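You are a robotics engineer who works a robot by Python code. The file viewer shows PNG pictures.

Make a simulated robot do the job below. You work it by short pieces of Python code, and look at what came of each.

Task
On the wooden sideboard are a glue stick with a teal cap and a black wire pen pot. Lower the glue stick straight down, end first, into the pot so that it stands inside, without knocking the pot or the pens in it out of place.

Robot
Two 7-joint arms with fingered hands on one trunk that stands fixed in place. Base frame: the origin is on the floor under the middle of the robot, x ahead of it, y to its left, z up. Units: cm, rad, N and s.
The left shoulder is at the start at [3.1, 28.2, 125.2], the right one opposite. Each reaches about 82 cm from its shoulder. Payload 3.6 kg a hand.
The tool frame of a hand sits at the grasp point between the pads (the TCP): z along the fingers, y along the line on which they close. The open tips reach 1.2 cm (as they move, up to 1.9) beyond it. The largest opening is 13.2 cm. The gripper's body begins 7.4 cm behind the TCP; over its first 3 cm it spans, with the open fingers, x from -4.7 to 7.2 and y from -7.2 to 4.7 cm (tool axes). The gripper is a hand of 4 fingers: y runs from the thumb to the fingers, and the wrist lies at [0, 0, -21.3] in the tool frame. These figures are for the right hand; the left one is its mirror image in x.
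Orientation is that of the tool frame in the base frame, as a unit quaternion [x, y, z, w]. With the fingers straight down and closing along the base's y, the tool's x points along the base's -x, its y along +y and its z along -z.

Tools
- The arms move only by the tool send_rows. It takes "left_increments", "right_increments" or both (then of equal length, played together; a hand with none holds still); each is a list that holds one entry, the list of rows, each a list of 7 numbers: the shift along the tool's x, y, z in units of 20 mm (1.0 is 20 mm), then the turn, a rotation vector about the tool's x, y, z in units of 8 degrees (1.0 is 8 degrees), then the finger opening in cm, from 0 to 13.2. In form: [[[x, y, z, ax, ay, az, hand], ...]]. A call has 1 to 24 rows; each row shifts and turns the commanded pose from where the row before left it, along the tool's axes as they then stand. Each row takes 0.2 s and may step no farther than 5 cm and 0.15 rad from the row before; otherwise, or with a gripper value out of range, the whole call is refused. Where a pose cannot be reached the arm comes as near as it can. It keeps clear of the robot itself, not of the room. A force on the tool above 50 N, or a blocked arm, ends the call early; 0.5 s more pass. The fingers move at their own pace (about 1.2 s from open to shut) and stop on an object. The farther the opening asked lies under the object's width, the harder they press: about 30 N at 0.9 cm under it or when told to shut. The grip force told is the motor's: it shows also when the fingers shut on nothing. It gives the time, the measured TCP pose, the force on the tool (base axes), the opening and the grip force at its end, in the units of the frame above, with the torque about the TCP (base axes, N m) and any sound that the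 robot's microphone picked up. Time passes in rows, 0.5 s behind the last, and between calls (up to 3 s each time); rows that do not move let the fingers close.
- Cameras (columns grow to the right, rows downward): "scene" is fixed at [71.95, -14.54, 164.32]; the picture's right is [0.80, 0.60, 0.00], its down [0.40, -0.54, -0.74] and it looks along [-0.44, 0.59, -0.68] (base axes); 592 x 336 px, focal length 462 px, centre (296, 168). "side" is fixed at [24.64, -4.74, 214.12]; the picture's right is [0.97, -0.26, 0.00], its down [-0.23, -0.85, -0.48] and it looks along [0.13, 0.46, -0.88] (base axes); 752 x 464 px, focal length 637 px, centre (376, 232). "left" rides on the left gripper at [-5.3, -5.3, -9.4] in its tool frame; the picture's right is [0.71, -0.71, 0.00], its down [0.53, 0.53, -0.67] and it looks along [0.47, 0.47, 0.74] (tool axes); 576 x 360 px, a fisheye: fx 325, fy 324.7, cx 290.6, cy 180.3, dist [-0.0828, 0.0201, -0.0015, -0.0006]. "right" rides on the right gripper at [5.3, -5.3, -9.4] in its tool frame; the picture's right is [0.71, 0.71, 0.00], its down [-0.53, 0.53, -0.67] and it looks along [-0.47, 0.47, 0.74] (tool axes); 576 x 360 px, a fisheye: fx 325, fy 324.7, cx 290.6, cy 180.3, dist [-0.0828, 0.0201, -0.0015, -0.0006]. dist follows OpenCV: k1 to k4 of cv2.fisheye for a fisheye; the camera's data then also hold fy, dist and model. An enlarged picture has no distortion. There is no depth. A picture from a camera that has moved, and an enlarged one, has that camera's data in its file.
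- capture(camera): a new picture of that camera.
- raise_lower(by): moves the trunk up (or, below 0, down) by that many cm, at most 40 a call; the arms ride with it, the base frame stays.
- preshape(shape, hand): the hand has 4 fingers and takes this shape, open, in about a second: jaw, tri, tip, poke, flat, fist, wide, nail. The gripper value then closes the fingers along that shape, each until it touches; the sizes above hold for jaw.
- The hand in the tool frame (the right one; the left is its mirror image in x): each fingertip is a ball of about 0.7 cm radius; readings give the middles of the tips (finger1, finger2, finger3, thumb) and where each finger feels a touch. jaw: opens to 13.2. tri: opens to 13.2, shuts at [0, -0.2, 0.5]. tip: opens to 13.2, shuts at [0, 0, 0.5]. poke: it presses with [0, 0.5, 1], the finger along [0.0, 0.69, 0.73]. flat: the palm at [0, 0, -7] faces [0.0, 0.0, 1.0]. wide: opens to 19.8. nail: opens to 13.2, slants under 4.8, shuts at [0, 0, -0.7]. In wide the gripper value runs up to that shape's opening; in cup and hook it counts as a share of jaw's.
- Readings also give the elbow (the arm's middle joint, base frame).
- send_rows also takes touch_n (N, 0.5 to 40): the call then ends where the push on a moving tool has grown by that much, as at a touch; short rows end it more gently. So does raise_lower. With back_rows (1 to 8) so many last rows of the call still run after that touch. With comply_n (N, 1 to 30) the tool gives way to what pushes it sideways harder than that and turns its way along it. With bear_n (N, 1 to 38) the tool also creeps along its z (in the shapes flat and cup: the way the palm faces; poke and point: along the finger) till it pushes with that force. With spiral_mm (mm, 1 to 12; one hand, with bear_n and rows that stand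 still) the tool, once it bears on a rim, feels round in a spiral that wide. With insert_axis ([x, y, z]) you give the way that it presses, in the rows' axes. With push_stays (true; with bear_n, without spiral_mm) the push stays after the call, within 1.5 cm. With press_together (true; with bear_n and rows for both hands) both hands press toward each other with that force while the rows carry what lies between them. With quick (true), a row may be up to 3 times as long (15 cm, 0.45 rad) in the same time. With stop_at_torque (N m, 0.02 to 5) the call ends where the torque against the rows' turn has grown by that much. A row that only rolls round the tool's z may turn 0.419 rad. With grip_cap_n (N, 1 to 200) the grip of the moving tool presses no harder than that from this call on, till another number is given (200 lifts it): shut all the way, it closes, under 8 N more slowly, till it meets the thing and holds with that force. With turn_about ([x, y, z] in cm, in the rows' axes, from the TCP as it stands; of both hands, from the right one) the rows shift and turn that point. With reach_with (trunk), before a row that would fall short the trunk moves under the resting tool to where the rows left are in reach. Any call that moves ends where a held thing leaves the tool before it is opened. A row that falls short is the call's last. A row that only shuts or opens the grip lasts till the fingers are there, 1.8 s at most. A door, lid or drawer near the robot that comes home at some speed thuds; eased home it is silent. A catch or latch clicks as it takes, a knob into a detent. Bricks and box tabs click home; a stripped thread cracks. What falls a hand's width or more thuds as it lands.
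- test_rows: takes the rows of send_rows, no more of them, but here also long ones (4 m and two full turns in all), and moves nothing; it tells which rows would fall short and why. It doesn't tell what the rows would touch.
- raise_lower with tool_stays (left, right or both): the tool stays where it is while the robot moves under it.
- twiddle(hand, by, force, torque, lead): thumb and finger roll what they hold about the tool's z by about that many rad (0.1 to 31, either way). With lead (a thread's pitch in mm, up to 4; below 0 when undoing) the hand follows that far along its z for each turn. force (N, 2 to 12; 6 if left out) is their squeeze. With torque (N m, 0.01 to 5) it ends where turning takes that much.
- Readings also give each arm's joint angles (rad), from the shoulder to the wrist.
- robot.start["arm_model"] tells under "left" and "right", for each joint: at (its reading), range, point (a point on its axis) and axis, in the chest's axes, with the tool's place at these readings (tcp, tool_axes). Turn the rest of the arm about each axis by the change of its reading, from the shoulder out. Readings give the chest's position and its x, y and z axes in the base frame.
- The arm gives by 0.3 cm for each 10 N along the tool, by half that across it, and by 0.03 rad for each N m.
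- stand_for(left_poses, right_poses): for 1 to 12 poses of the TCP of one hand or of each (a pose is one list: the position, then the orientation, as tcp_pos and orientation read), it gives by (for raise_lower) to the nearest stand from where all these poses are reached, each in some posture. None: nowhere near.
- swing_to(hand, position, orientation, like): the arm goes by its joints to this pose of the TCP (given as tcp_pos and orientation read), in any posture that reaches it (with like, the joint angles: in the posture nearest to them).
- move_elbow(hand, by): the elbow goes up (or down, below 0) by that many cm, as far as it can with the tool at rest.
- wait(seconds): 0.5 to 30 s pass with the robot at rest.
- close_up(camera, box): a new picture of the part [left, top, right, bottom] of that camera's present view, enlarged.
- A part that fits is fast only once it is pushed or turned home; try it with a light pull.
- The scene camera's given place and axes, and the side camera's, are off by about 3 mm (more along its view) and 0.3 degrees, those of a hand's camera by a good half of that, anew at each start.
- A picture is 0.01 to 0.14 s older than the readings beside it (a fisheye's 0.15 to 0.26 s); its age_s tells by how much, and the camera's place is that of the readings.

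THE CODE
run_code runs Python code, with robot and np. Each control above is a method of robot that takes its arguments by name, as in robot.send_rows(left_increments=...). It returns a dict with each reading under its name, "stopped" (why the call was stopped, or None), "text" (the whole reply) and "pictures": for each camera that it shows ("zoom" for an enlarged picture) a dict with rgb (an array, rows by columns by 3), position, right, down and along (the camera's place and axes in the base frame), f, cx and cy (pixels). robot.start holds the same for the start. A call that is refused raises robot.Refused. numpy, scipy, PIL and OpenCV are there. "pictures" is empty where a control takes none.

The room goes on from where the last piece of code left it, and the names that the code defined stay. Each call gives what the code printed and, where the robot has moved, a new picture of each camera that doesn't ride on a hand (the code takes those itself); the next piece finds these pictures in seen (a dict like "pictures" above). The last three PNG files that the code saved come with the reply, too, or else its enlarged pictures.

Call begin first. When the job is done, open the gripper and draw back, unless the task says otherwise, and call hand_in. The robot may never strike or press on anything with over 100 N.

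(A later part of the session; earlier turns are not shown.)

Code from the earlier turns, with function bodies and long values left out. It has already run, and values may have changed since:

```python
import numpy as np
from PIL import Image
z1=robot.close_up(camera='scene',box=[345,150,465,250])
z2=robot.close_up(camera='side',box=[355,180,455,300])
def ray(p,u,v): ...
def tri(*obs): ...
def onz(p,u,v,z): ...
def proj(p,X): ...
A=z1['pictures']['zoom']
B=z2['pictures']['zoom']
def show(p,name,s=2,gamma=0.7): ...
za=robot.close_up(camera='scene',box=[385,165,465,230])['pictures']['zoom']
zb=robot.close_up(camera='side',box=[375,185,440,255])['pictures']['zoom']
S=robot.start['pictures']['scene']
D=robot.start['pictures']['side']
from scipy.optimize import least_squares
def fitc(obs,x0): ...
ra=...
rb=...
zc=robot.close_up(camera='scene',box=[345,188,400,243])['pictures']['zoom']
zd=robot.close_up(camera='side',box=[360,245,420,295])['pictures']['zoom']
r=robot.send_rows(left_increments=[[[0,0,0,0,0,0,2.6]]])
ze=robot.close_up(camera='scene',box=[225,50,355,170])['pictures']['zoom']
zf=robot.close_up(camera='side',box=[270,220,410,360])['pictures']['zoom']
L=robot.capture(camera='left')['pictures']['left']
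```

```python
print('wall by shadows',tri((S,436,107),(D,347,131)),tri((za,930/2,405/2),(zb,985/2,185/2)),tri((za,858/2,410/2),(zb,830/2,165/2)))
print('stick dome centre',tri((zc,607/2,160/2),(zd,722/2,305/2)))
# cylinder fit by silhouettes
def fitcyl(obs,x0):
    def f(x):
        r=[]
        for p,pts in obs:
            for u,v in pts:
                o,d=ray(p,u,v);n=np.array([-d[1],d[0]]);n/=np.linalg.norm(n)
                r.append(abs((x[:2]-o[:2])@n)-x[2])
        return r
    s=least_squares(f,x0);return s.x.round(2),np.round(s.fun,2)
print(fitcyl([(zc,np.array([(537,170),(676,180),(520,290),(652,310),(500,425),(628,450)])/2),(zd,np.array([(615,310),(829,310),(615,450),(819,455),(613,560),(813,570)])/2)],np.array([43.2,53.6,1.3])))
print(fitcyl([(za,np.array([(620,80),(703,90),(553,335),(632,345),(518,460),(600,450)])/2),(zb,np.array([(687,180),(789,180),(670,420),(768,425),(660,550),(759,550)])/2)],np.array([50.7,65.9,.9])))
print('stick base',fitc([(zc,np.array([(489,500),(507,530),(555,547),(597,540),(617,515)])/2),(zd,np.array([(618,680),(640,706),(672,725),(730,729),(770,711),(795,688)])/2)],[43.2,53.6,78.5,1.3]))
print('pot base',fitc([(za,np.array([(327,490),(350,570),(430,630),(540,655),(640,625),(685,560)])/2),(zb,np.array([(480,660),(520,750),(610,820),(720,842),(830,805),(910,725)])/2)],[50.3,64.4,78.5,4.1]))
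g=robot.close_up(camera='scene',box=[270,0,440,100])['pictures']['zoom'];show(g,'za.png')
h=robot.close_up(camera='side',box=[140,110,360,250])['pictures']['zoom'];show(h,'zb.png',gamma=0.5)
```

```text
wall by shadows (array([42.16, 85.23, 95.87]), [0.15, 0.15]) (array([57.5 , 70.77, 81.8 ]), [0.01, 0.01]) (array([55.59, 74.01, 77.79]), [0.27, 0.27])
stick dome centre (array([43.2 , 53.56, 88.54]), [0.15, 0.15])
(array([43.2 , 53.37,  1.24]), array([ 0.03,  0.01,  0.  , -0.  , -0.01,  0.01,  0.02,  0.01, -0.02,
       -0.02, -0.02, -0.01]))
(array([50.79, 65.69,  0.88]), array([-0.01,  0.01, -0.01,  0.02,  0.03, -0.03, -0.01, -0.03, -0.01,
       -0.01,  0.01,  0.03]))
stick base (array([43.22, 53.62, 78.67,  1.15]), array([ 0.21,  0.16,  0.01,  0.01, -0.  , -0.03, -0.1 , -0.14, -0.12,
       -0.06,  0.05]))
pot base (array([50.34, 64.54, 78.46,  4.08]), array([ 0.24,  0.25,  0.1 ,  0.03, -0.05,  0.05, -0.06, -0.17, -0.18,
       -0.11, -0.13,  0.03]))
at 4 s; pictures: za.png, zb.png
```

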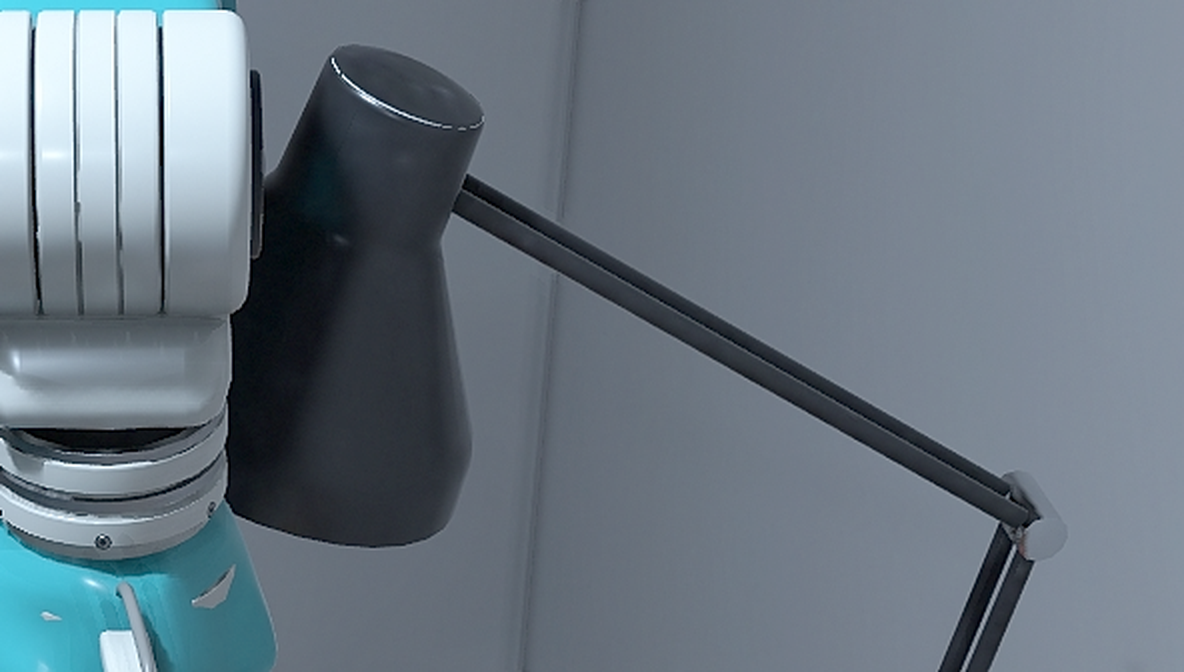

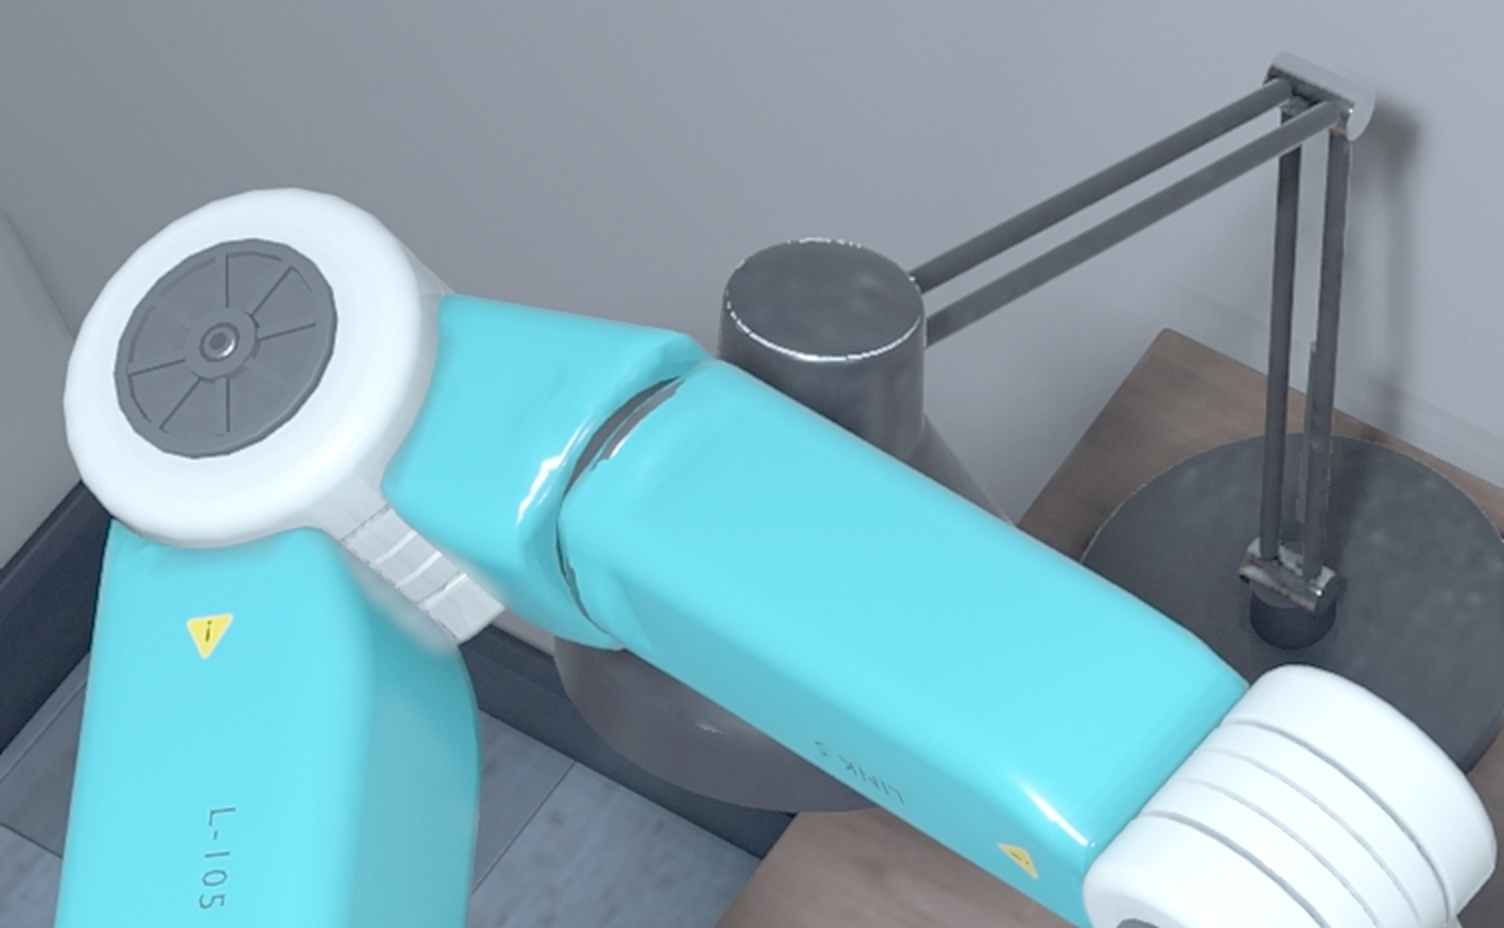

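```python
from scipy.spatial.transform import Rotation as Rot
AM=robot.start['arm_model']['left']
def fk(q,cp,ca):
    R=np.eye(3);t=np.zeros(3);P=[];AX=[]
    for i in range(7):
        p=np.array(AM['point'][i]);a=np.array(AM['axis'][i]);a=a/np.linalg.norm(a)
        P.append(R@p+t);AX.append(R@a)
        Ri=Rot.from_rotvec(a*(q[i]-AM['at'][i])).as_matrix()
        t=R@(p-Ri@p)+t;R=R@Ri
    C=np.array(ca).T
    return np.array(P)@C.T+cp,np.array(AX)@C.T,C@(R@np.array(AM['tcp'])+t)+cp,C@R@np.array(AM['tool_axes']).T
cp=np.array(r['chest position']);ca=r['chest axes'];q0=np.array(r['left_joint angles'])
P,AX,T,R=fk(q0,cp,ca);print(P.round(1),T,R.round(2))
top=tri((g,408/2,86/2),(h,823/2,299/2))[0];print('top',top)
# fit cone bottom
ax0=np.array([-0.2,-0.21,-0.95])
def fb(x):
    n=top-x[:3];n/=np.linalg.norm(n);out=[]
    for p,pts in [(g,[(465,480),(440,530),(370,547),(300,535),(232,507)]),(h,[(555,665),(600,735),(700,790),(830,812)])]:
        for u,v in pts:
            o,d=ray(p,u/2,v/2);X=o+d*((x[:3]-o)@n)/(d@n);out.append(np.linalg.norm(X-x[:3])-x[3])
    return out
s=least_squares(fb,[19,59,109,7]);print(s.x,s.fun.round(2));bot=s.x[:3];rb_=s.x[3]
n=(top-bot)/np.linalg.norm(top-bot);e1=np.cross(n,[1,0,0]);e1/=np.linalg.norm(e1);e2=np.cross(n,e1)
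LP=[]
for f in np.linspace(0,1,12):
    rad=np.interp(f,[0,0.15,0.62,1],[rb_,rb_,3.0,2.8])
    for a in np.linspace(0,2*np.pi,24,endpoint=False): LP.append(bot+f*(top-bot)+rad*(np.cos(a)*e1+np.sin(a)*e2))
for a,b in [((22,63,120),(38.1,80,106)),((38.1,80,106),(35.7,76.8,81))]:
    for f in np.linspace(0,1,15):
        for s_ in (-1.5,1.5): LP.append(np.array(a)*(1-f)+np.array(b)*f+s_*np.array([.7,-.7,0]))
LP=np.array(LP)
def segd(a,b,X):
    t=np.clip((X-a)@(b-a)/((b-a)@(b-a)),0,1);return np.linalg.norm(X-a-t[:,None]*(b-a),axis=1).min()
def clear(q,cp,ca):
    P,AX,T,R=fk(q,cp,ca)
    return np.round([segd(P[1],P[3],LP)-5.5,segd(P[3]-2.5*AX[3],P[3]+2.5*AX[3],LP)-5.5,min(segd(P[3],P[4],LP),segd(P[4],P[5],LP))-4.8,segd(P[5],T,LP)-6],1)
print(clear(q0,cp,ca))
rng=np.array(AM['range'])
def ik(q,Tt,Rt,cp,ca,it=30):
    q=q.copy()
    for _ in range(it):
        P,AX,T,R=fk(q,cp,ca)
        e=np.r_[(Tt-T)/30,Rot.from_matrix(Rt@R.T).as_rotvec()]
        if np.linalg.norm(e)<1e-4:break
        J=np.vstack([np.cross(AX,T-P).T/30,AX.T])
        q+=J.T@np.linalg.solve(J@J.T+1e-4*np.eye(6),e)
    return q
def Rof(yaw,tilt):
    # u: horizontal direction toward the wall; fingers lean toward u
    u=np.array([np.cos(yaw),np.sin(yaw),0]);y=np.array([-u[1],u[0],0]);z=np.sin(tilt)*u+np.array([0,0,-np.cos(tilt)])
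    return np.stack([np.cross(y,z),y,z],1)
from scipy.spatial.transform import Slerp
def sim(q,way,cp,ca):
    for Tt,Rt in way:
        P,AX,T,R=fk(q,cp,ca);sl=Slerp([0,1],Rot.from_matrix([R,Rt]));m=[]
        for f in np.linspace(0.05,1,20):
            q=ik(q,T+(np.array(Tt)-T)*f,sl(f).as_matrix(),cp,ca);m.append(clear(q,cp,ca))
        print(Tt,q.round(2),'elbow',fk(q,cp,ca)[0][3].round(1),'clr',np.min(m,0))
    return q
RG=Rof(np.radians(58),np.radians(22))
for dz in (0,6,10):
    print(dz);sim(q0,[((43.2,53.5,102),RG),((43.2,53.5,88),RG),((49.5,63.1,101),RG),((49.5,63.1,88),RG)],cp+[0,0,dz],ca)
```

```text
[[  2.2  21.4 124.9]
 [  3.2  28.1 125.1]
 [  4.4  37.4 125.8]
 [ 10.   58.6 128. ]
 [ 17.7  53.2 130. ]
 [ 29.6  37.9 132.9]
 [ 29.6  37.9 127.4]] [ 29.64533512  37.92536861 111.57372572] [[-1. -0.  0.]
 [-0.  1.  0.]
 [-0.  0. -1.]]
top [ 22.31  62.88 123.64]
[17.4592412  70.10328837 98.00283435  6.48261248] [ 1.99 -0.73 -2.19 -0.8   1.92  0.14 -0.11 -0.46  0.24]
[ 5.6  4.3  5.  17.3]
0
(43.2, 53.5, 102) [ 0.47  1.41 -0.45  1.86 -2.07  1.57 -0.07] elbow [ 12.3  57.9 121.3] clr [ 2.8  2.8 -0.5 13.7]
(43.2, 53.5, 88) [ 0.36  1.2  -0.61  1.7  -2.33  1.35 -0.04] elbow [ 12.3  56.  114.2] clr [ 2.8  2.6 -0.2 14.6]
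(49.5, 63.1, 101) [ 0.64  1.29 -0.53  1.34 -2.1   1.44 -0.45] elbow [ 16.3  56.2 120.1] clr [ 1.   0.5 -1.4 12.7]
(49.5, 63.1, 88) [ 0.55  1.11 -0.61  1.15 -2.23  1.2  -0.45] elbow [ 17.1  53.9 114.1] clr [ 1.1  0.5 -1.3 12.2]
6
(43.2, 53.5, 102) [ 0.4   1.32 -0.5   1.82 -2.19  1.49 -0.06] elbow [ 12.1  57.3 124.1] clr [ 3.3  3.2 -0.3 13.6]
(43.2, 53.5, 88) [ 0.33  1.09 -0.65  1.56 -2.43  1.25 -0.06] elbow [ 12.6  54.4 116.8] clr [ 3.4  2.8 -0.2 14.6]
(49.5, 63.1, 101) [ 0.58  1.21 -0.56  1.28 -2.17  1.33 -0.44] elbow [ 16.4  55.4 123.3] clr [ 1.2  1.  -1.5 12.7]
(49.5, 63.1, 88) [ 0.55  0.99 -0.64  0.97 -2.29  1.07 -0.49] elbow [ 18.3  51.8 117.2] clr [ 1.3  0.9 -1.3 12.2]
10
(43.2, 53.5, 102) [ 0.36  1.25 -0.53  1.76 -2.27  1.43 -0.06] elbow [ 12.1  56.7 125.8] clr [ 3.9  3.9  0.3 13.6]
(43.2, 53.5, 88) [ 0.33  1.01 -0.67  1.44 -2.49  1.17 -0.08] elbow [ 12.9  53.  118.6] clr [ 3.9  3.2  0.3 14.6]
(49.5, 63.1, 101) [ 0.56  1.15 -0.58  1.21 -2.21  1.26 -0.44] elbow [ 16.7  54.6 125.3] clr [ 2.   1.9 -0.9 12.7]
(49.5, 63.1, 88) [ 0.57  0.89 -0.66  0.8  -2.31  0.97 -0.54] elbow [ 19.6  49.7 119.4] clr [ 2.   1.8 -0.8 12.2]
at 4 s; pictures: none, as the robot has not moved
```

```python
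print(tri((g,275/2,440/2),(h,795/2,620/2)))
dl=np.array([-0.69,-0.72,0])
def mk(x):
    return top+x[0]*dl+np.array([0,0,-x[1]])
# silhouette fit: circle should touch the outline at these points
def fb(x):
    bot=mk(x);n=(top-bot)/np.linalg.norm(top-bot);out=[]
    for p,pts in [(g,[(440,530),(370,547),(300,535),(232,507)]),(h,[(555,665),(600,735),(700,790),(830,812)])]:
        for u,v in pts:
            o,d=ray(p,u/2,v/2);X=o+d*((bot-o)@n)/(d@n);out.append(np.linalg.norm(X-bot)-x[2])
    return out
s=least_squares(fb,[6,14,7]);print(s.x,mk(s.x),s.fun.round(2))
bot=mk(s.x);rb_=s.x[2]
def mkLP(bot,rb_):
    n=(top-bot)/np.linalg.norm(top-bot);e1=np.cross(n,[1,0,0]);e1/=np.linalg.norm(e1);e2=np.cross(n,e1)
    LP=[]
    for f in np.linspace(0,1,12):
        rad=np.interp(f,[0,0.15,0.62,1],[rb_,rb_,3.2,2.8])
        for a in np.linspace(0,2*np.pi,24,endpoint=False): LP.append(bot+f*(top-bot)+rad*(np.cos(a)*e1+np.sin(a)*e2))
    for a,b in [((22,63,120),(38.1,80,106)),((38.1,80,106),(35.7,76.8,81))]:
        for f in np.linspace(0,1,15):
            for s_ in (-1.5,1.5): LP.append(np.array(a)*(1-f)+np.array(b)*f+s_*np.array([.7,-.7,0]))
    return np.array(LP)
LP=mkLP(bot,rb_)
import cv2
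for p,nm in ((g,'za.png'),(h,'zb.png')):
    im=p['rgb'].copy()
    for u,v in proj(p,LP): cv2.circle(im,(int(u),int(v)),1,(255,0,0),-1)
    Image.fromarray(im).save(nm)
print(clear(q0,cp,ca))
def swivel(q,cp,ca,step,n):
    P,AX,T0,R0=fk(q,cp,ca);out=[];prev=None
    for i in range(n):
        P,AX,T,R=fk(q,cp,ca);J=np.vstack([np.cross(AX,T-P).T/30,AX.T]);v=np.linalg.svd(J)[2][-1]
        if prev is None:
            if (fk(q+0.01*v,cp,ca)[0][3][2]-P[3][2])<0:v=-v
        elif v@prev<0:v=-v
        prev=v;q=ik(q+step*v,T0,R0,cp,ca);out.append(q)
    return out
for dz in (0,8):
  c=cp+[0,0,dz]
  for Tt in [(43.2,53.5,88),(49.5,63.1,101),(49.5,63.1,88)]:
    q=q0.copy();q=ik(q,np.array(Tt),RG,c,ca,100);print(dz,Tt)
    for qq in swivel(q,c,ca,-0.1,24)[::-4]+swivel(q,c,ca,0.1,28)[3::4]:
        print('  ',qq.round(2),fk(qq,c,ca)[0][3].round(0),clear(qq,c,ca),'LIM' if ((qq<rng[:,0])|(qq>rng[:,1])).any() else '')
```

```text
(array([ 19.1 ,  61.1 , 111.26]), [0.21, 0.21])
[ 4.19260819 11.25033848  6.88250015] [ 19.41710035  59.8613221  112.38966152] [-0.03  0.15  0.11 -0.19  0.02 -0.02 -0.09  0.06]
[ 5.5  3.6  4.5 11.4]
0 (43.2, 53.5, 88)
   [ 0.53 -0.06  0.9   1.71 -3.64  1.61 -1.42] [20. 27. 99.] [21.3 23.9 12.4 11.2] LIM
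   [ 0.4   0.08  0.68  1.7  -3.46  1.69 -1.23] [17. 31. 97.] [19.6 21.1 12.1 11.2] LIM
   [ 0.3   0.24  0.48  1.69 -3.27  1.73 -1.02] [14. 36. 97.] [17.3 17.8 11.2 11.2] LIM
   [ 0.23  0.42  0.29  1.69 -3.06  1.74 -0.81] [12. 41. 98.] [14.4 14.1  9.6 11.2] LIM
   [ 0.19  0.61  0.11  1.69 -2.86  1.7  -0.6 ] [ 11.  46. 101.] [10.9  9.7  7.3 11.2] 
   [ 0.19  0.81 -0.09  1.69 -2.66  1.62 -0.4 ] [ 10.  50. 104.] [ 6.8  4.8  4.4 11.2] 
   [ 0.33  1.17 -0.55  1.69 -2.35  1.37 -0.07] [ 12.  56. 113.] [-3.1 -4.2 -2.7 11.2] 
   [ 0.49  1.3  -0.83  1.7  -2.25  1.25  0.05] [ 14.  57. 117.] [-4.  -4.3 -4.6 11.2] 
   [ 0.68  1.37 -1.13  1.71 -2.18  1.13  0.14] [ 15.  57. 121.] [-2.3 -3.4 -4.5 11.2] 
   [ 0.9   1.41 -1.43  1.72 -2.13  1.03  0.22] [ 17.  56. 124.] [-0.5 -1.8 -2.4 11.2] 
   [ 1.12  1.41 -1.73  1.72 -2.08  0.92  0.29] [ 19.  56. 126.] [ 0.3 -0.4 -0.2 11.2] 
   [ 1.33  1.37 -2.04  1.71 -2.05  0.81  0.37] [ 21.  54. 129.] [ 2.   0.6  1.8 11.2] 
   [ 1.53  1.29 -2.33  1.7  -2.01  0.68  0.47] [ 23.  52. 131.] [ 5.   3.   4.5 11.2] 
0 (49.5, 63.1, 101)
   [ 29.22 -16.17   5.54  43.24 -96.36  23.86  40.13] [ 16.  53. 121.] [-0.9 -2.4 -0.4 12.7] LIM
   [ 29.15 -16.1    5.83  43.24 -96.59  23.78  40.07] [ 17.  52. 118.] [-2.5 -2.7 -2.  12.7] LIM
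   [ 29.11 -16.     6.12  43.23 -96.83  23.72  39.99] [ 18.  50. 115.] [-2.  -2.8 -1.5 12.7] LIM
   [ 29.11 -15.9    6.39  43.23 -97.09  23.67  39.89] [ 19.  47. 113.] [ 0.7 -1.2  0.7 12.7] LIM
   [ 29.13 -15.81   6.65  43.24 -97.35  23.65  39.78] [ 21.  44. 111.] [ 4.1  2.   3.5 12.7] LIM
   [ 29.19 -15.72   6.91  43.24 -97.61  23.66  39.67] [ 23.  41. 111.] [ 7.6  5.5  6.1 12.7] LIM
   [ 29.36 -15.59   7.43  43.24 -98.14  23.76  39.47] [ 27.  35. 114.] [14.  12.3 10.2 12.7] LIM
   [ 29.46 -15.56   7.69  43.25 -98.4   23.85  39.4 ] [ 29.  33. 116.] [16.6 15.3 11.6 12.7] LIM
   [ 29.57 -15.56   7.95  43.25 -98.66  23.95  39.35] [ 30.  32. 120.] [18.4 17.8 12.6 12.7] LIM
   [ 29.67 -15.58   8.21  43.24 -98.92  24.05  39.33] [ 31.  31. 124.] [19.7 19.7 13.3 12.7] LIM
   [ 29.77 -15.62   8.46  43.24 -99.2   24.15  39.35] [ 31.  32. 127.] [20.4 21.1 13.8 12.7] LIM
   [ 29.84 -15.68   8.7   43.24 -99.48  24.25  39.39] [ 31.  33. 131.] [20.6 21.7 14.  12.7] LIM
   [ 29.9  -15.76   8.93  43.24 -99.78  24.32  39.47] [ 30.  35. 133.] [20.4 20.9 13.9 12.7] LIM
0 (49.5, 63.1, 88)
   [ 38.46 -99.52 -10.24  11.79 -27.24  36.65  -3.75] [ 17.  54. 115.] [-4.6 -4.9 -4.3 12.2] LIM
   [ 38.38 -99.6   -9.94  11.8  -27.46  36.56  -3.82] [ 17.  53. 112.] [-2.3 -4.3 -2.5 12.2] LIM
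   [ 38.34 -99.69  -9.65  11.8  -27.68  36.49  -3.91] [ 17.  51. 108.] [ 1.4 -0.8  0.3 12.2] LIM
   [ 38.33 -99.8   -9.37  11.8  -27.92  36.44  -4.02] [ 18.  48. 105.] [ 4.8  3.   2.9 12.2] LIM
   [ 38.35 -99.9   -9.1   11.8  -28.16  36.41  -4.14] [ 19.  44. 104.] [ 8.   6.4  5.1 12.2] LIM
   [  38.4  -100.     -8.83   11.8   -28.41   36.41   -4.26] [ 21.  41. 103.] [10.8  9.5  7.2 12.2] LIM
   [  38.56 -100.14   -8.28   11.79  -28.89   36.5    -4.5 ] [ 27.  34. 105.] [15.2 14.9 10.3 12.2] LIM
   [  38.66 -100.17   -8.01   11.79  -29.13   36.58   -4.6 ] [ 29.  32. 108.] [16.7 16.9 11.3 12.2] LIM
   [  38.77 -100.18   -7.73   11.79  -29.36   36.68   -4.68] [ 31.  31. 111.] [17.8 18.5 11.9 12.2] LIM
   [  38.87 -100.15   -7.46   11.79  -29.61   36.79   -4.73] [ 33.  31. 115.] [18.4 19.5 12.3 12.2] LIM
   [  38.96 -100.09   -7.19   11.79  -29.86   36.91   -4.75] [ 34.  32. 119.] [18.5 19.8 12.3 12.2] LIM
   [  39.02 -100.02   -6.95   11.8   -30.14   37.02   -4.72] [ 35.  34. 122.] [18.2 19.  12.1 12.2] LIM
   [ 39.07 -99.94  -6.72  11.8  -30.43  37.11  -4.65] [ 34.  36. 125.] [17.5 17.8 11.7 12.2] LIM
8 (43.2, 53.5, 88)
   [ 0.43 -0.04  0.85  1.51 -3.56  1.39 -1.3 ] [ 17.  28. 105.] [20.4 20.1 12.1 11.2] LIM
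   [ 0.31  0.1   0.61  1.5  -3.39  1.46 -1.11] [ 14.  32. 104.] [17.8 16.9 11.2 11.2] LIM
   [ 0.22  0.26  0.38  1.5  -3.21  1.49 -0.91] [ 12.  37. 104.] [14.6 13.1  9.6 11.2] LIM
   [ 0.17  0.44  0.17  1.49 -3.02  1.48 -0.7 ] [ 11.  42. 106.] [10.8  8.8  7.2 11.2] LIM
   [ 0.16  0.63 -0.05  1.49 -2.84  1.44 -0.5 ] [ 10.  46. 108.] [ 6.3  4.3  4.2 11.2] 
   [ 0.2   0.82 -0.28  1.5  -2.67  1.36 -0.31] [ 11.  50. 112.] [ 1.9 -0.1  0.6 11.2] 
   [ 0.41  1.11 -0.81  1.51 -2.4   1.15  0.01] [ 14.  54. 120.] [-1.6 -2.  -4.5 11.2] 
   [ 0.57  1.2  -1.11  1.52 -2.31  1.04  0.13] [ 16.  55. 123.] [ 0.1 -1.  -2.5 11.2] 
   [ 0.77  1.24 -1.41  1.52 -2.24  0.93  0.24] [ 18.  55. 126.] [ 1.   0.6 -0.2 11.2] 
   [ 0.96  1.24 -1.72  1.52 -2.18  0.82  0.35] [ 21.  54. 129.] [ 2.3  1.2  1.9 11.2] 
   [ 1.16  1.2  -2.02  1.52 -2.14  0.7   0.47] [ 23.  53. 131.] [ 4.8  3.   4.2 11.2] 
   [ 1.32  1.12 -2.31  1.51 -2.1   0.56  0.61] [ 26.  50. 133.] [ 8.2  6.1  7.4 11.2] 
   [ 1.45  1.   -2.58  1.5  -2.1   0.41  0.79] [ 29.  47. 135.] [12.2 10.   9.5 11.2] LIM
8 (49.5, 63.1, 101)
   [41.45 -9.85 15.22  7.3   0.83  5.02 -3.72] [ 17.  51. 125.] [ 2.8  1.7  0.8 12.7] LIM
   [41.39 -9.73 15.5   7.31  0.62  4.93 -3.82] [ 17.  50. 122.] [ 1.6  1.4  0.3 12.7] LIM
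   [41.38 -9.59 15.77  7.31  0.4   4.86 -3.95] [ 18.  47. 119.] [ 2.   1.3  0.5 12.7] LIM
   [41.41 -9.46 16.01  7.3   0.16  4.82 -4.1 ] [ 19.  45. 118.] [ 3.8  2.3  2.3 12.7] LIM
   [41.47 -9.33 16.26  7.3  -0.08  4.82 -4.25] [ 21.  42. 117.] [ 6.6  4.5  4.9 12.7] LIM
   [41.56 -9.23 16.5   7.29 -0.32  4.85 -4.39] [ 23.  39. 117.] [ 9.6  7.4  7.8 12.7] LIM
   [41.81 -9.1  17.02  7.28 -0.78  5.   -4.64] [ 27.  34. 120.] [15.3 13.4 12.2 12.7] LIM
   [41.95 -9.08 17.28  7.28 -1.01  5.11 -4.73] [ 28.  33. 123.] [17.6 16.1 13.7 12.7] LIM
   [42.08 -9.1  17.54  7.28 -1.24  5.23 -4.8 ] [ 30.  32. 126.] [19.6 18.4 14.6 12.7] LIM
   [42.21 -9.15 17.8   7.29 -1.47  5.37 -4.83] [ 30.  33. 129.] [20.9 20.2 15.2 12.7] LIM
   [42.32 -9.22 18.04  7.29 -1.72  5.51 -4.83] [ 31.  34. 132.] [21.7 21.5 15.5 12.7] LIM
   [42.41 -9.32 18.26  7.3  -1.99  5.64 -4.77] [ 30.  36. 134.] [22.  21.6 15.6 12.7] LIM
   [42.46 -9.41 18.46  7.3  -2.29  5.73 -4.66] [ 30.  37. 136.] [21.2 20.3 15.2 12.7] LIM
8 (49.5, 63.1, 88)
   [ 54.37  15.61  19.73   6.47  -0.63 -55.88  43.08] [ 24.  42. 121.] [ 7.7  5.5  6.1 12.1] LIM
   [ 54.35  15.6   20.     6.47  -0.92 -55.86  43.11] [ 24.  42. 121.] [ 7.7  5.7  5.6 12.1] LIM
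   [ 54.33  15.59  20.27   6.48  -1.2  -55.84  43.13] [ 24.  42. 121.] [ 7.7  5.9  5.1 12.1] LIM
   [ 54.32  15.59  20.3    6.48  -1.23 -55.84  43.13] [ 24.  42. 121.] [ 7.7  6.   5.1 12.1] LIM
   [ 54.35  15.59  20.02   6.49  -0.95 -55.87  43.12] [ 24.  42. 121.] [ 7.6  5.6  5.5 12.1] LIM
   [ 54.37  15.6   19.76   6.48  -0.68 -55.88  43.09] [ 24.  42. 121.] [ 7.7  5.5  6.  12.1] LIM
   [ 54.42  15.64  19.23   6.51  -0.1  -55.92  43.01] [ 24.  42. 122.] [ 7.8  5.9  7.  12.1] LIM
   [ 54.43  15.66  18.97   6.51   0.2  -55.92  42.96] [ 24.  42. 122.] [ 7.9  6.4  7.4 12.1] LIM
   [ 54.43  15.69  18.71   6.51   0.5  -55.91  42.91] [ 24.  42. 122.] [ 8.   6.9  7.6 12.1] LIM
   [ 54.42  15.72  18.44   6.51   0.8  -55.89  42.87] [ 24.  42. 121.] [ 8.   7.4  7.8 12.1] LIM
   [ 54.4   15.74  18.17   6.5    1.09 -55.86  42.85] [ 24.  42. 121.] [ 7.9  7.9  7.8 12.1] LIM
   [ 54.37  15.76  17.9    6.48   1.37 -55.83  42.85] [ 24.  42. 121.] [ 7.7  7.4  7.6 12.1] LIM
   [ 54.38  15.74  18.1    6.46   1.15 -55.84  42.87] [ 24.  43. 121.] [ 7.5  7.5  7.4 12.1] LIM
at 4 s; pictures: za.png, zb.png
```

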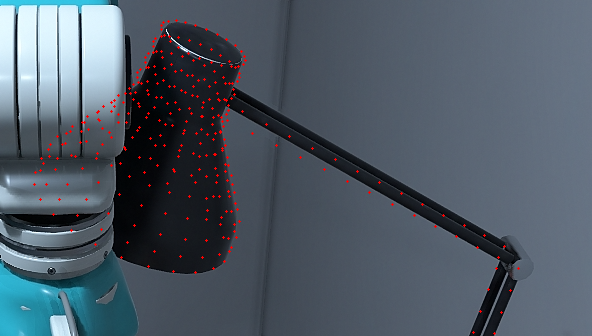

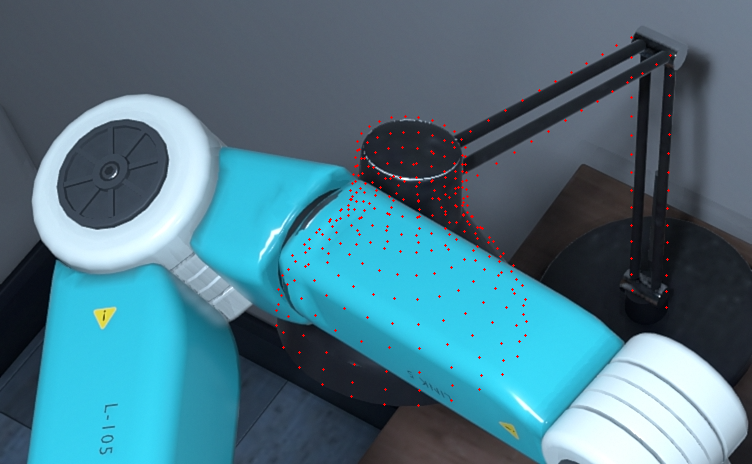

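```python
def ik(q,Tt,Rt,cp,ca,it=60):
    q=q.copy()
    for _ in range(it):
        P,AX,T,R=fk(q,cp,ca)
        e=np.r_[(Tt-T)/30,Rot.from_matrix(Rt@R.T).as_rotvec()]
        if np.linalg.norm(e)<1e-4:break
        J=np.vstack([np.cross(AX,T-P).T/30,AX.T])
        dq=J.T@np.linalg.solve(J@J.T+1e-3*np.eye(6),e);q+=dq*min(1,0.1/np.abs(dq).max())
    return q
RG=Rof(np.radians(58),np.radians(25))
for dz in (8,11):
    c=cp+[0,0,dz]
    for qq in swivel(q0,c,ca,0.1,24)[5::6]:
        print('start',dz,qq.round(2),fk(qq,c,ca)[0][3].round(0),clear(qq,c,ca),'LIM' if ((qq<rng[:,0])|(qq>rng[:,1])).any() else '')
        sim(qq,[((43.2,53.5,102),RG),((43.2,53.5,88),RG),((49.5,63.1,101),RG),((49.5,63.1,88),RG)],c,ca)
```

```text
start 8 [ 0.83  1.78 -0.63  2.34 -1.28  1.53 -0.71] [  9.  58. 141.] [15.  12.7 14.4 12.4] 
(43.2, 53.5, 102) [ 0.6   1.43 -0.89  1.84 -2.19  1.3   0.11] elbow [ 13.4  57.6 130. ] clr [3.9 3.4 0.5 9.2]
(43.2, 53.5, 88) [ 0.5   1.16 -1.    1.54 -2.42  1.1   0.15] elbow [ 15.   54.8 121.7] clr [-0.7 -1.7 -3.5 10.6]
(49.5, 63.1, 101) [ 0.7   1.31 -0.91  1.31 -2.08  1.14 -0.29] elbow [ 16.9  55.9 128.2] clr [-0.5 -1.5 -3.3 10.8]
(49.5, 63.1, 88) [ 0.64  1.04 -0.98  0.96 -2.19  0.9  -0.32] elbow [ 19.4  52.  120.8] clr [-0.7 -2.  -2.1 12.2]
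start 8 [ 1.23  1.82 -1.07  2.36 -1.28  1.46 -0.73] [  8.  57. 143.] [16.8 14.5 15.8 12.4] 
(43.2, 53.5, 102) [ 0.9   1.5  -1.31  1.85 -2.12  1.16  0.21] elbow [ 15.1  57.2 134.2] clr [6.1 4.8 2.8 9.2]
(43.2, 53.5, 88) [ 0.74  1.23 -1.39  1.55 -2.33  0.96  0.31] elbow [ 18.   54.8 125.7] clr [ 0.9  0.3 -0.5 10.6]
(49.5, 63.1, 101) [ 0.94  1.37 -1.31  1.31 -1.94  1.   -0.21] elbow [ 18.3  55.7 132. ] clr [ 1.   0.6 -0.3 10.8]
(49.5, 63.1, 88) [ 0.8   1.09 -1.36  0.96 -1.99  0.77 -0.23] elbow [ 21.2  52.1 123.8] clr [ 1.5 -0.2  0.  12.2]
start 8 [ 1.63  1.83 -1.52  2.37 -1.29  1.42 -0.74] [  8.  57. 144.] [18.  15.7 16.6 12.4] 
(43.2, 53.5, 102) [ 1.24  1.51 -1.74  1.85 -2.08  1.03  0.29] elbow [ 16.9  56.2 137.7] clr [8.9 7.1 5.4 9.2]
(43.2, 53.5, 88) [ 1.    1.23 -1.79  1.55 -2.27  0.83  0.47] elbow [ 21.2  53.7 129.2] clr [ 2.6  1.4  2.4 10.6]
(49.5, 63.1, 101) [ 1.2   1.38 -1.74  1.32 -1.8   0.86 -0.15] elbow [ 20.   54.8 135.3] clr [ 2.8  1.5  2.3 10.8]
(49.5, 63.1, 88) [ 0.98  1.09 -1.75  0.96 -1.79  0.64 -0.15] elbow [ 23.3  51.4 126.4] clr [ 3.3  1.9  2.4 12.2]
start 8 [ 2.03  1.83 -1.96  2.36 -1.31  1.38 -0.75] [  8.  57. 146.] [19.1 16.8 17.4 12.4] 
(43.2, 53.5, 102) [ 1.54  1.46 -2.15  1.84 -2.04  0.9   0.38] elbow [ 19.   54.6 140.9] clr [12.  10.2  8.   9.2]
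(43.2, 53.5, 88) [ 1.22  1.17 -2.13  1.54 -2.23  0.69  0.62] elbow [ 24.2  51.7 131.8] clr [ 5.9  3.9  5.5 10.6]
(49.5, 63.1, 101) [ 1.43  1.33 -2.12  1.31 -1.66  0.71 -0.12] elbow [ 22.   53.2 138.1] clr [ 6.1  4.2  5.4 10.8]
(49.5, 63.1, 88) [ 1.12  1.05 -2.09  0.96 -1.59  0.51 -0.13] elbow [ 25.4  50.  128.1] clr [ 5.7  3.7  5.2 12.2]
start 11 [ 0.83  1.78 -0.63  2.34 -1.28  1.53 -0.71] [  9.  58. 144.] [17.5 15.1 17.1 13.3] 
(43.2, 53.5, 102) [ 0.56  1.38 -0.91  1.79 -2.24  1.26  0.13] elbow [ 13.7  57.2 131.2] clr [4.6 4.  1.1 9.2]
(43.2, 53.5, 88) [ 0.48  1.1  -1.02  1.44 -2.46  1.04  0.14] elbow [ 15.3  53.8 122.8] clr [ 0.6 -0.4 -2.4 10.6]
(49.5, 63.1, 101) [ 0.68  1.25 -0.93  1.25 -2.12  1.09 -0.28] elbow [ 17.3  55.4 129.6] clr [ 0.8 -0.2 -2.3 10.8]
(49.5, 63.1, 88) [ 0.64  0.95 -0.99  0.81 -2.19  0.83 -0.37] elbow [ 20.3  50.2 122. ] clr [ 1.4  0.  -0.6 12.2]
start 11 [ 1.23  1.82 -1.07  2.36 -1.28  1.46 -0.73] [  8.  57. 146.] [19.4 17.  18.5 13.3] 
(43.2, 53.5, 102) [ 0.86  1.45 -1.32  1.8  -2.17  1.12  0.24] elbow [ 15.8  56.9 135.5] clr [7.1 5.6 3.6 9.2]
(43.2, 53.5, 88) [ 0.71  1.16 -1.4   1.45 -2.36  0.92  0.31] elbow [ 18.4  53.9 126.7] clr [ 1.9  1.5  0.4 10.6]
(49.5, 63.1, 101) [ 0.9   1.32 -1.33  1.26 -1.96  0.95 -0.2 ] elbow [ 18.9  55.2 133.3] clr [ 2.   1.6  0.6 10.8]
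(49.5, 63.1, 88) [ 0.77  1.   -1.36  0.82 -1.97  0.72 -0.28] elbow [ 21.9  50.4 124.4] clr [ 2.8  1.5  1.1 12.2]
start 11 [ 1.63  1.83 -1.52  2.37 -1.29  1.42 -0.74] [  8.  57. 147.] [20.5 18.2 19.4 13.3] 
(43.2, 53.5, 102) [ 1.18  1.46 -1.75  1.8  -2.13  0.99  0.34] elbow [ 17.9  55.9 139.1] clr [10.1  8.3  6.3  9.2]
(43.2, 53.5, 88) [ 0.95  1.16 -1.79  1.45 -2.29  0.78  0.48] elbow [ 21.7  52.8 129.9] clr [ 3.8  2.4  3.3 10.6]
(49.5, 63.1, 101) [ 1.15  1.32 -1.75  1.26 -1.82  0.8  -0.13] elbow [ 20.8  54.3 136.6] clr [ 3.9  2.5  3.2 10.8]
(49.5, 63.1, 88) [ 0.92  1.   -1.73  0.82 -1.75  0.59 -0.22] elbow [ 23.9  49.8 126.5] clr [ 4.7  3.1  3.5 12.2]
start 11 [ 2.03  1.83 -1.96  2.36 -1.31  1.38 -0.75] [  8.  57. 149.] [21.6 19.4 20.1 13.3] 
(43.2, 53.5, 102) [ 1.47  1.4  -2.14  1.79 -2.09  0.85  0.44] elbow [ 20.3  54.1 142.3] clr [13.4 11.5  9.   9.2]
(43.2, 53.5, 88) [ 1.15  1.1  -2.12  1.45 -2.25  0.65  0.65] elbow [ 24.8  50.9 132.3] clr [ 7.   5.   6.4 10.6]
(49.5, 63.1, 101) [ 1.36  1.28 -2.12  1.25 -1.66  0.66 -0.1 ] elbow [ 23.   52.7 139.2] clr [ 7.2  5.2  6.3 10.8]
(49.5, 63.1, 88) [ 1.03  0.97 -2.04  0.82 -1.53  0.49 -0.21] elbow [ 25.6  48.8 127.9] clr [ 6.8  4.8  6.  12.2]
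at 4 s; pictures: none, as the robot has not moved
```

```python
def st(r):
    global last
    last=r
    q=np.array(r['left_joint angles']);Rm=Rot.from_quat(r['left_orientation']).as_matrix()
    print('stopped',r['stopped'],'| tcp',r['left_tcp_pos'],'z',Rm[:,2].round(3),'y',Rm[:,1].round(3),'F',r['left_contact_force'],'w',r['left_grip_width'],'gf',r['left_grip_force'])
    print('   q',q,'elbow',r['left_elbow'],'chest',r['chest position'],'clr',clear(q,np.array(r['chest position']),r['chest axes']))
    return r
r=st(robot.raise_lower(by=10))
r=st(robot.move_elbow(hand='left',by=5));print(r['text'])
```

```text
stopped None | tcp [29.68, 37.98, 121.35] z [-0.004  0.    -1.   ] y [0. 1. 0.] F [0.2, 0.1, 0.8] w 2.6 gf 0.1
   q [ 0.532  1.611 -0.239  2.32  -1.332  1.716 -0.663] elbow [10.01, 58.52, 138.24] chest [0.05, -0.02, 134.64] clr [11.7  9.4 12.  12.9]
stopped None | tcp [29.69, 38.08, 121.38] z [-0.002  0.    -1.   ] y [0. 1. 0.] F [0.4, 0.1, 0.7] w 2.6 gf 0.0
   q [ 0.801  1.761 -0.599  2.337 -1.286  1.545 -0.707] elbow [9.07, 57.94, 142.89] chest [0.07, 0.07, 134.77] clr [16.3 13.9 15.9 12.9]
t: 7.2
left_tcp_pos: [29.69, 38.08, 121.38]
left_orientation: [0.0, 1.0, 0.0, -0.001]
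left_contact_force: [0.4, 0.1, 0.7]
left_wrist_torque: [0.01, 0.02, -0.02]
left_grip_width: 2.6
left_grip_force: 0.0
left_shape: tip
left_fingertips: [[-9.31, -0.02, -0.56], [-0.03, 1.84, 0.52], [8.97, -0.01, -0.45], [0.02, -2.0, 0.45]]
left_joint angles: [0.801, 1.761, -0.599, 2.337, -1.286, 1.545, -0.707]
left_elbow: [9.07, 57.94, 142.89]
right_tcp_pos: [35.42, 0.28, 122.93]
right_orientation: [0.0, 1.0, 0.0, 0.0]
right_contact_force: [-0.4, -0.1, 0.0]
right_wrist_torque: [-0.02, -0.02, 0.04]
right_grip_width: 13.2
right_grip_force: 0.0
right_shape: jaw
right_fingertips: [[7.15, -0.01, 0.57], [-0.01, 7.19, 0.48], [-7.18, 0.05, 0.48], [-0.04, -7.27, 0.53]]
right_joint angles: [1.517, 0.372, -0.993, 1.763, 1.593, -1.845, 0.105]
right_elbow: [35.01, -27.57, 136.44]
trunk travel left (down, up): [-62.5, 5.1]
chest position: [0.07, 0.07, 134.77]
chest axes: [[1.0, 0.0, -0.0014], [0.0, 1.0, -0.0001], [0.0014, 0.0001, 1.0]]
at 7 s; pictures: scene, side
```

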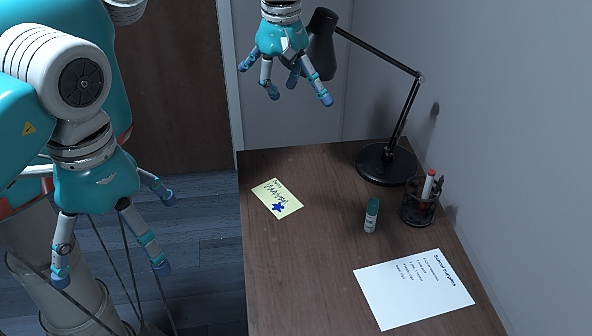

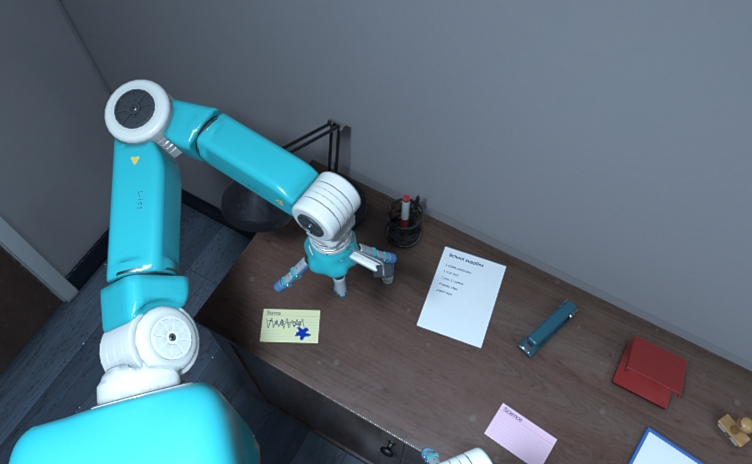

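```python
def rows_to(Tt,Rt,w,step=1.5,ang=0.08,n=None,frm=None):
    T0,R0=frm if frm is not None else (np.array(last['left_tcp_pos']),Rot.from_quat(last['left_orientation']).as_matrix())
    Tt=np.array(Tt,float);rv=Rot.from_matrix(R0.T@Rt).as_rotvec()
    if n is None:n=int(max(1,np.ceil(np.linalg.norm(Tt-T0)/step),np.ceil(np.linalg.norm(rv)/ang)))
    rows=[];R=R0
    for i in range(n):
        d=R.T@((Tt-T0)/n)
        rows.append([*map(float,d/2),*map(float,rv/n/np.radians(8)),float(w)])
        R=R@Rot.from_rotvec(rv/n).as_matrix()
    return rows
def go(Tt,Rt,w,step=1.5,ang=0.08,n=None,**kw):
    return st(robot.send_rows(left_increments=[rows_to(Tt,Rt,w,step,ang,n)],**kw))
r=st(robot.move_elbow(hand='left',by=5))
print(robot.test_rows(left_increments=[rows_to((40,46,114),RG,4.5)])['text'])
r=go((36,42,117),Rof(np.radians(29),np.radians(12)),4.5)
```

```text
stopped None | tcp [29.82, 38.06, 121.47] z [-0.002  0.    -1.   ] y [0. 1. 0.] F [-0.6, -0.2, 0.3] w 2.6 gf 0.1
   q [ 1.902  1.824 -1.827  2.36  -1.306  1.389 -0.75 ] elbow [8.31, 56.86, 147.48] chest [0.21, 0.14, 134.85] clr [20.5 18.2 19.  12.9]
every row is in reach
left fingertips at the last pose, as now bent (base frame): [[44.2, 52.8, 118.5], [38.4, 47.1, 113.6], [35.5, 38.9, 110.6], [41.7, 45.1, 113.6]]
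stopped None | tcp [35.9, 42.06, 117.03] z [ 0.185  0.101 -0.977] y [-0.483  0.876 -0.001] F [0.7, 0.1, 0.1] w 4.48 gf 0.1
   q [ 1.864  1.758 -1.993  2.272 -1.634  1.178 -0.227] elbow [10.08, 56.64, 147.26] chest [0.15, -0.03, 134.88] clr [19.6 17.5 16.6 12. ]
at 11 s; pictures: scene, side
```

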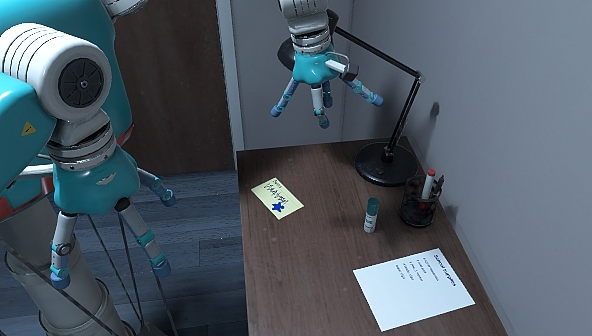

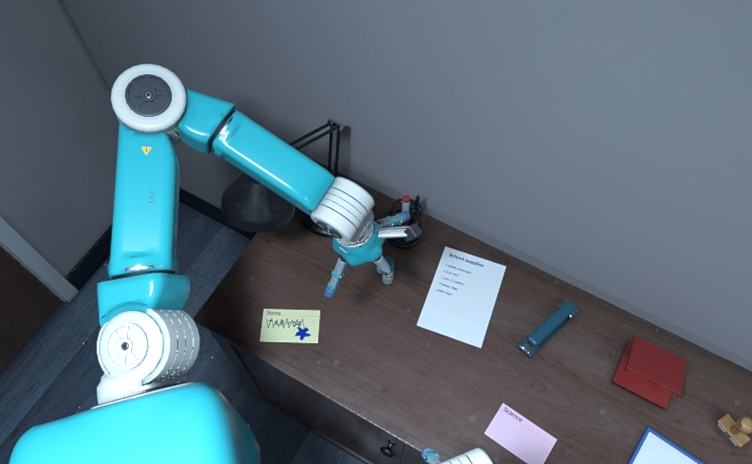

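```python
r=go((42,49,110),RG,4.5)
if clear(np.array(r['left_joint angles']),np.array(r['chest position']),r['chest axes']).min()>8:
    r=go((43.2,53.5,102),RG,4.5)
robot.wait(seconds=0.5)
L1=robot.capture(camera='left')['pictures']['left'];show(L1,'l.png')
sim(np.array(r['left_joint angles']),[((43.2,53.5,88),RG),((49.5,63.1,101),RG),((49.5,63.1,88),RG)],np.array(r['chest position']),r['chest axes'])
```

```text
stopped None | tcp [41.98, 48.9, 109.96] z [ 0.221  0.359 -0.907] y [-0.847  0.532  0.004] F [0.0, -0.2, -0.3] w 4.52 gf 0.1
   q [ 1.679  1.522 -2.086  2.03  -1.969  1.101  0.403] elbow [17.0, 54.84, 145.31] chest [0.07, 0.0, 134.7] clr [16.4 14.3 13.2 11.9]
stopped None | tcp [43.24, 53.42, 102.06] z [ 0.226  0.357 -0.907] y [-0.851  0.525 -0.005] F [0.4, -0.8, -0.9] w 4.52 gf 0.1
   q [ 1.459  1.419 -2.108  1.806 -2.079  0.874  0.426] elbow [19.84, 54.77, 141.94] chest [0.13, -0.0, 134.99] clr [12.7 10.9  8.5 10.7]
(43.2, 53.5, 88) [ 1.14  1.12 -2.09  1.47 -2.24  0.68  0.62] elbow [ 24.3  51.2 132. ] clr [ 6.4  4.5  5.8 10.6]
(49.5, 63.1, 101) [ 1.36  1.29 -2.09  1.26 -1.67  0.68 -0.11] elbow [ 22.5  53.  138.7] clr [ 6.6  4.6  5.8 10.8]
(49.5, 63.1, 88) [ 1.04  0.99 -2.03  0.85 -1.56  0.5  -0.19] elbow [ 25.3  49.2 127.8] clr [ 6.3  4.4  5.5 12.2]
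at 16 s; pictures: scene, side, l.png
```

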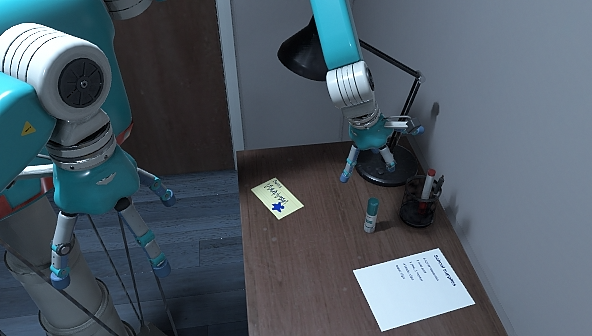

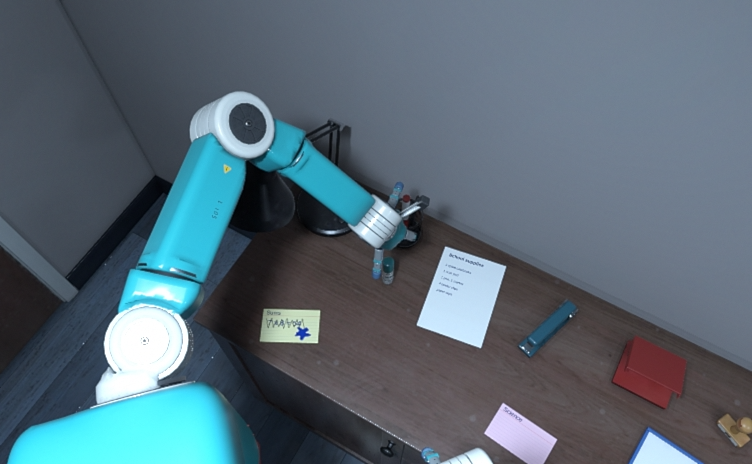

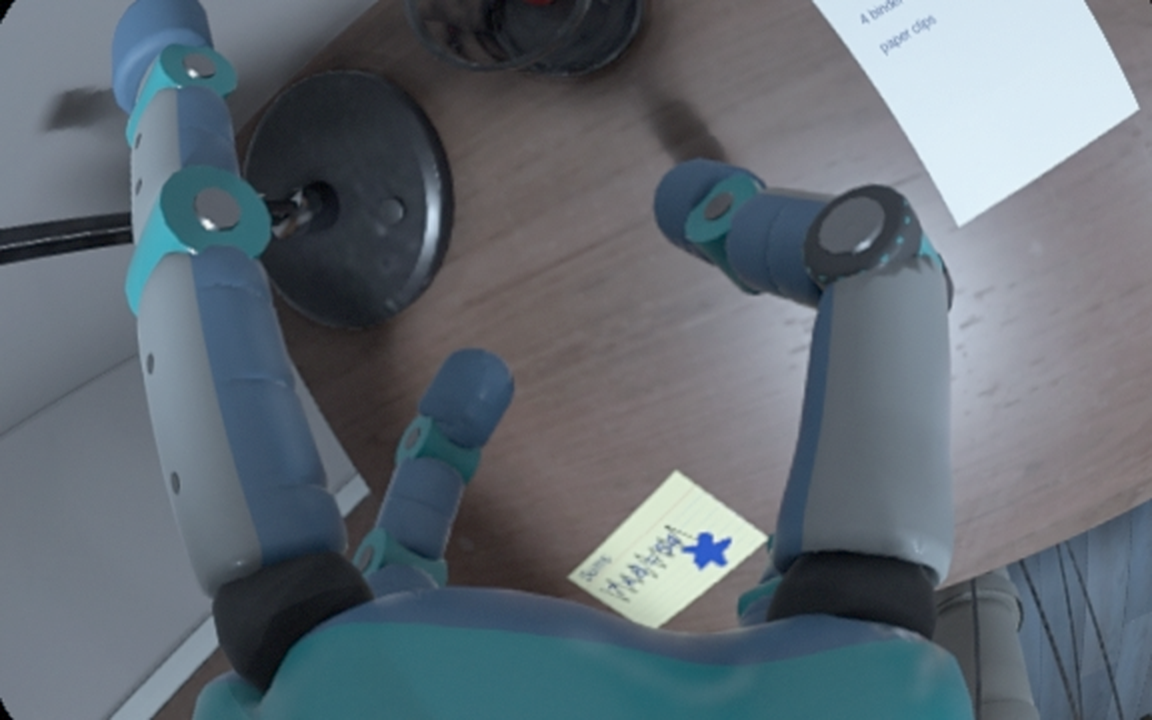

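```python
r=st(robot.move_elbow(hand='left',by=1.5))
r=go((49.5,63.1,101),RG,4.5)
robot.wait(seconds=0.5)
L2=robot.capture(camera='left')['pictures']['left'];show(L2,'l.png')
```

```text
stopped None | tcp [43.25, 53.46, 102.05] z [ 0.226  0.357 -0.907] y [-0.851  0.525 -0.005] F [0.7, 0.5, -0.5] w 4.52 gf 0.1
   q [ 1.566  1.388 -2.253  1.806 -2.059  0.819  0.464] elbow [20.56, 53.6, 142.77] chest [0.12, 0.11, 134.72] clr [13.9 12.1  9.4 10.6]
stopped None | tcp [49.46, 63.12, 100.77] z [ 0.224  0.354 -0.908] y [-0.847  0.531 -0.002] F [1.1, 0.1, 0.8] w 4.52 gf 0.0
   q [ 1.346  1.302 -2.065  1.272 -1.682  0.691 -0.112] elbow [22.46, 53.18, 138.54] chest [0.16, 0.1, 134.77] clr [10.1  8.1  7.3 12.5]
at 19 s; pictures: scene, side, l.png
```

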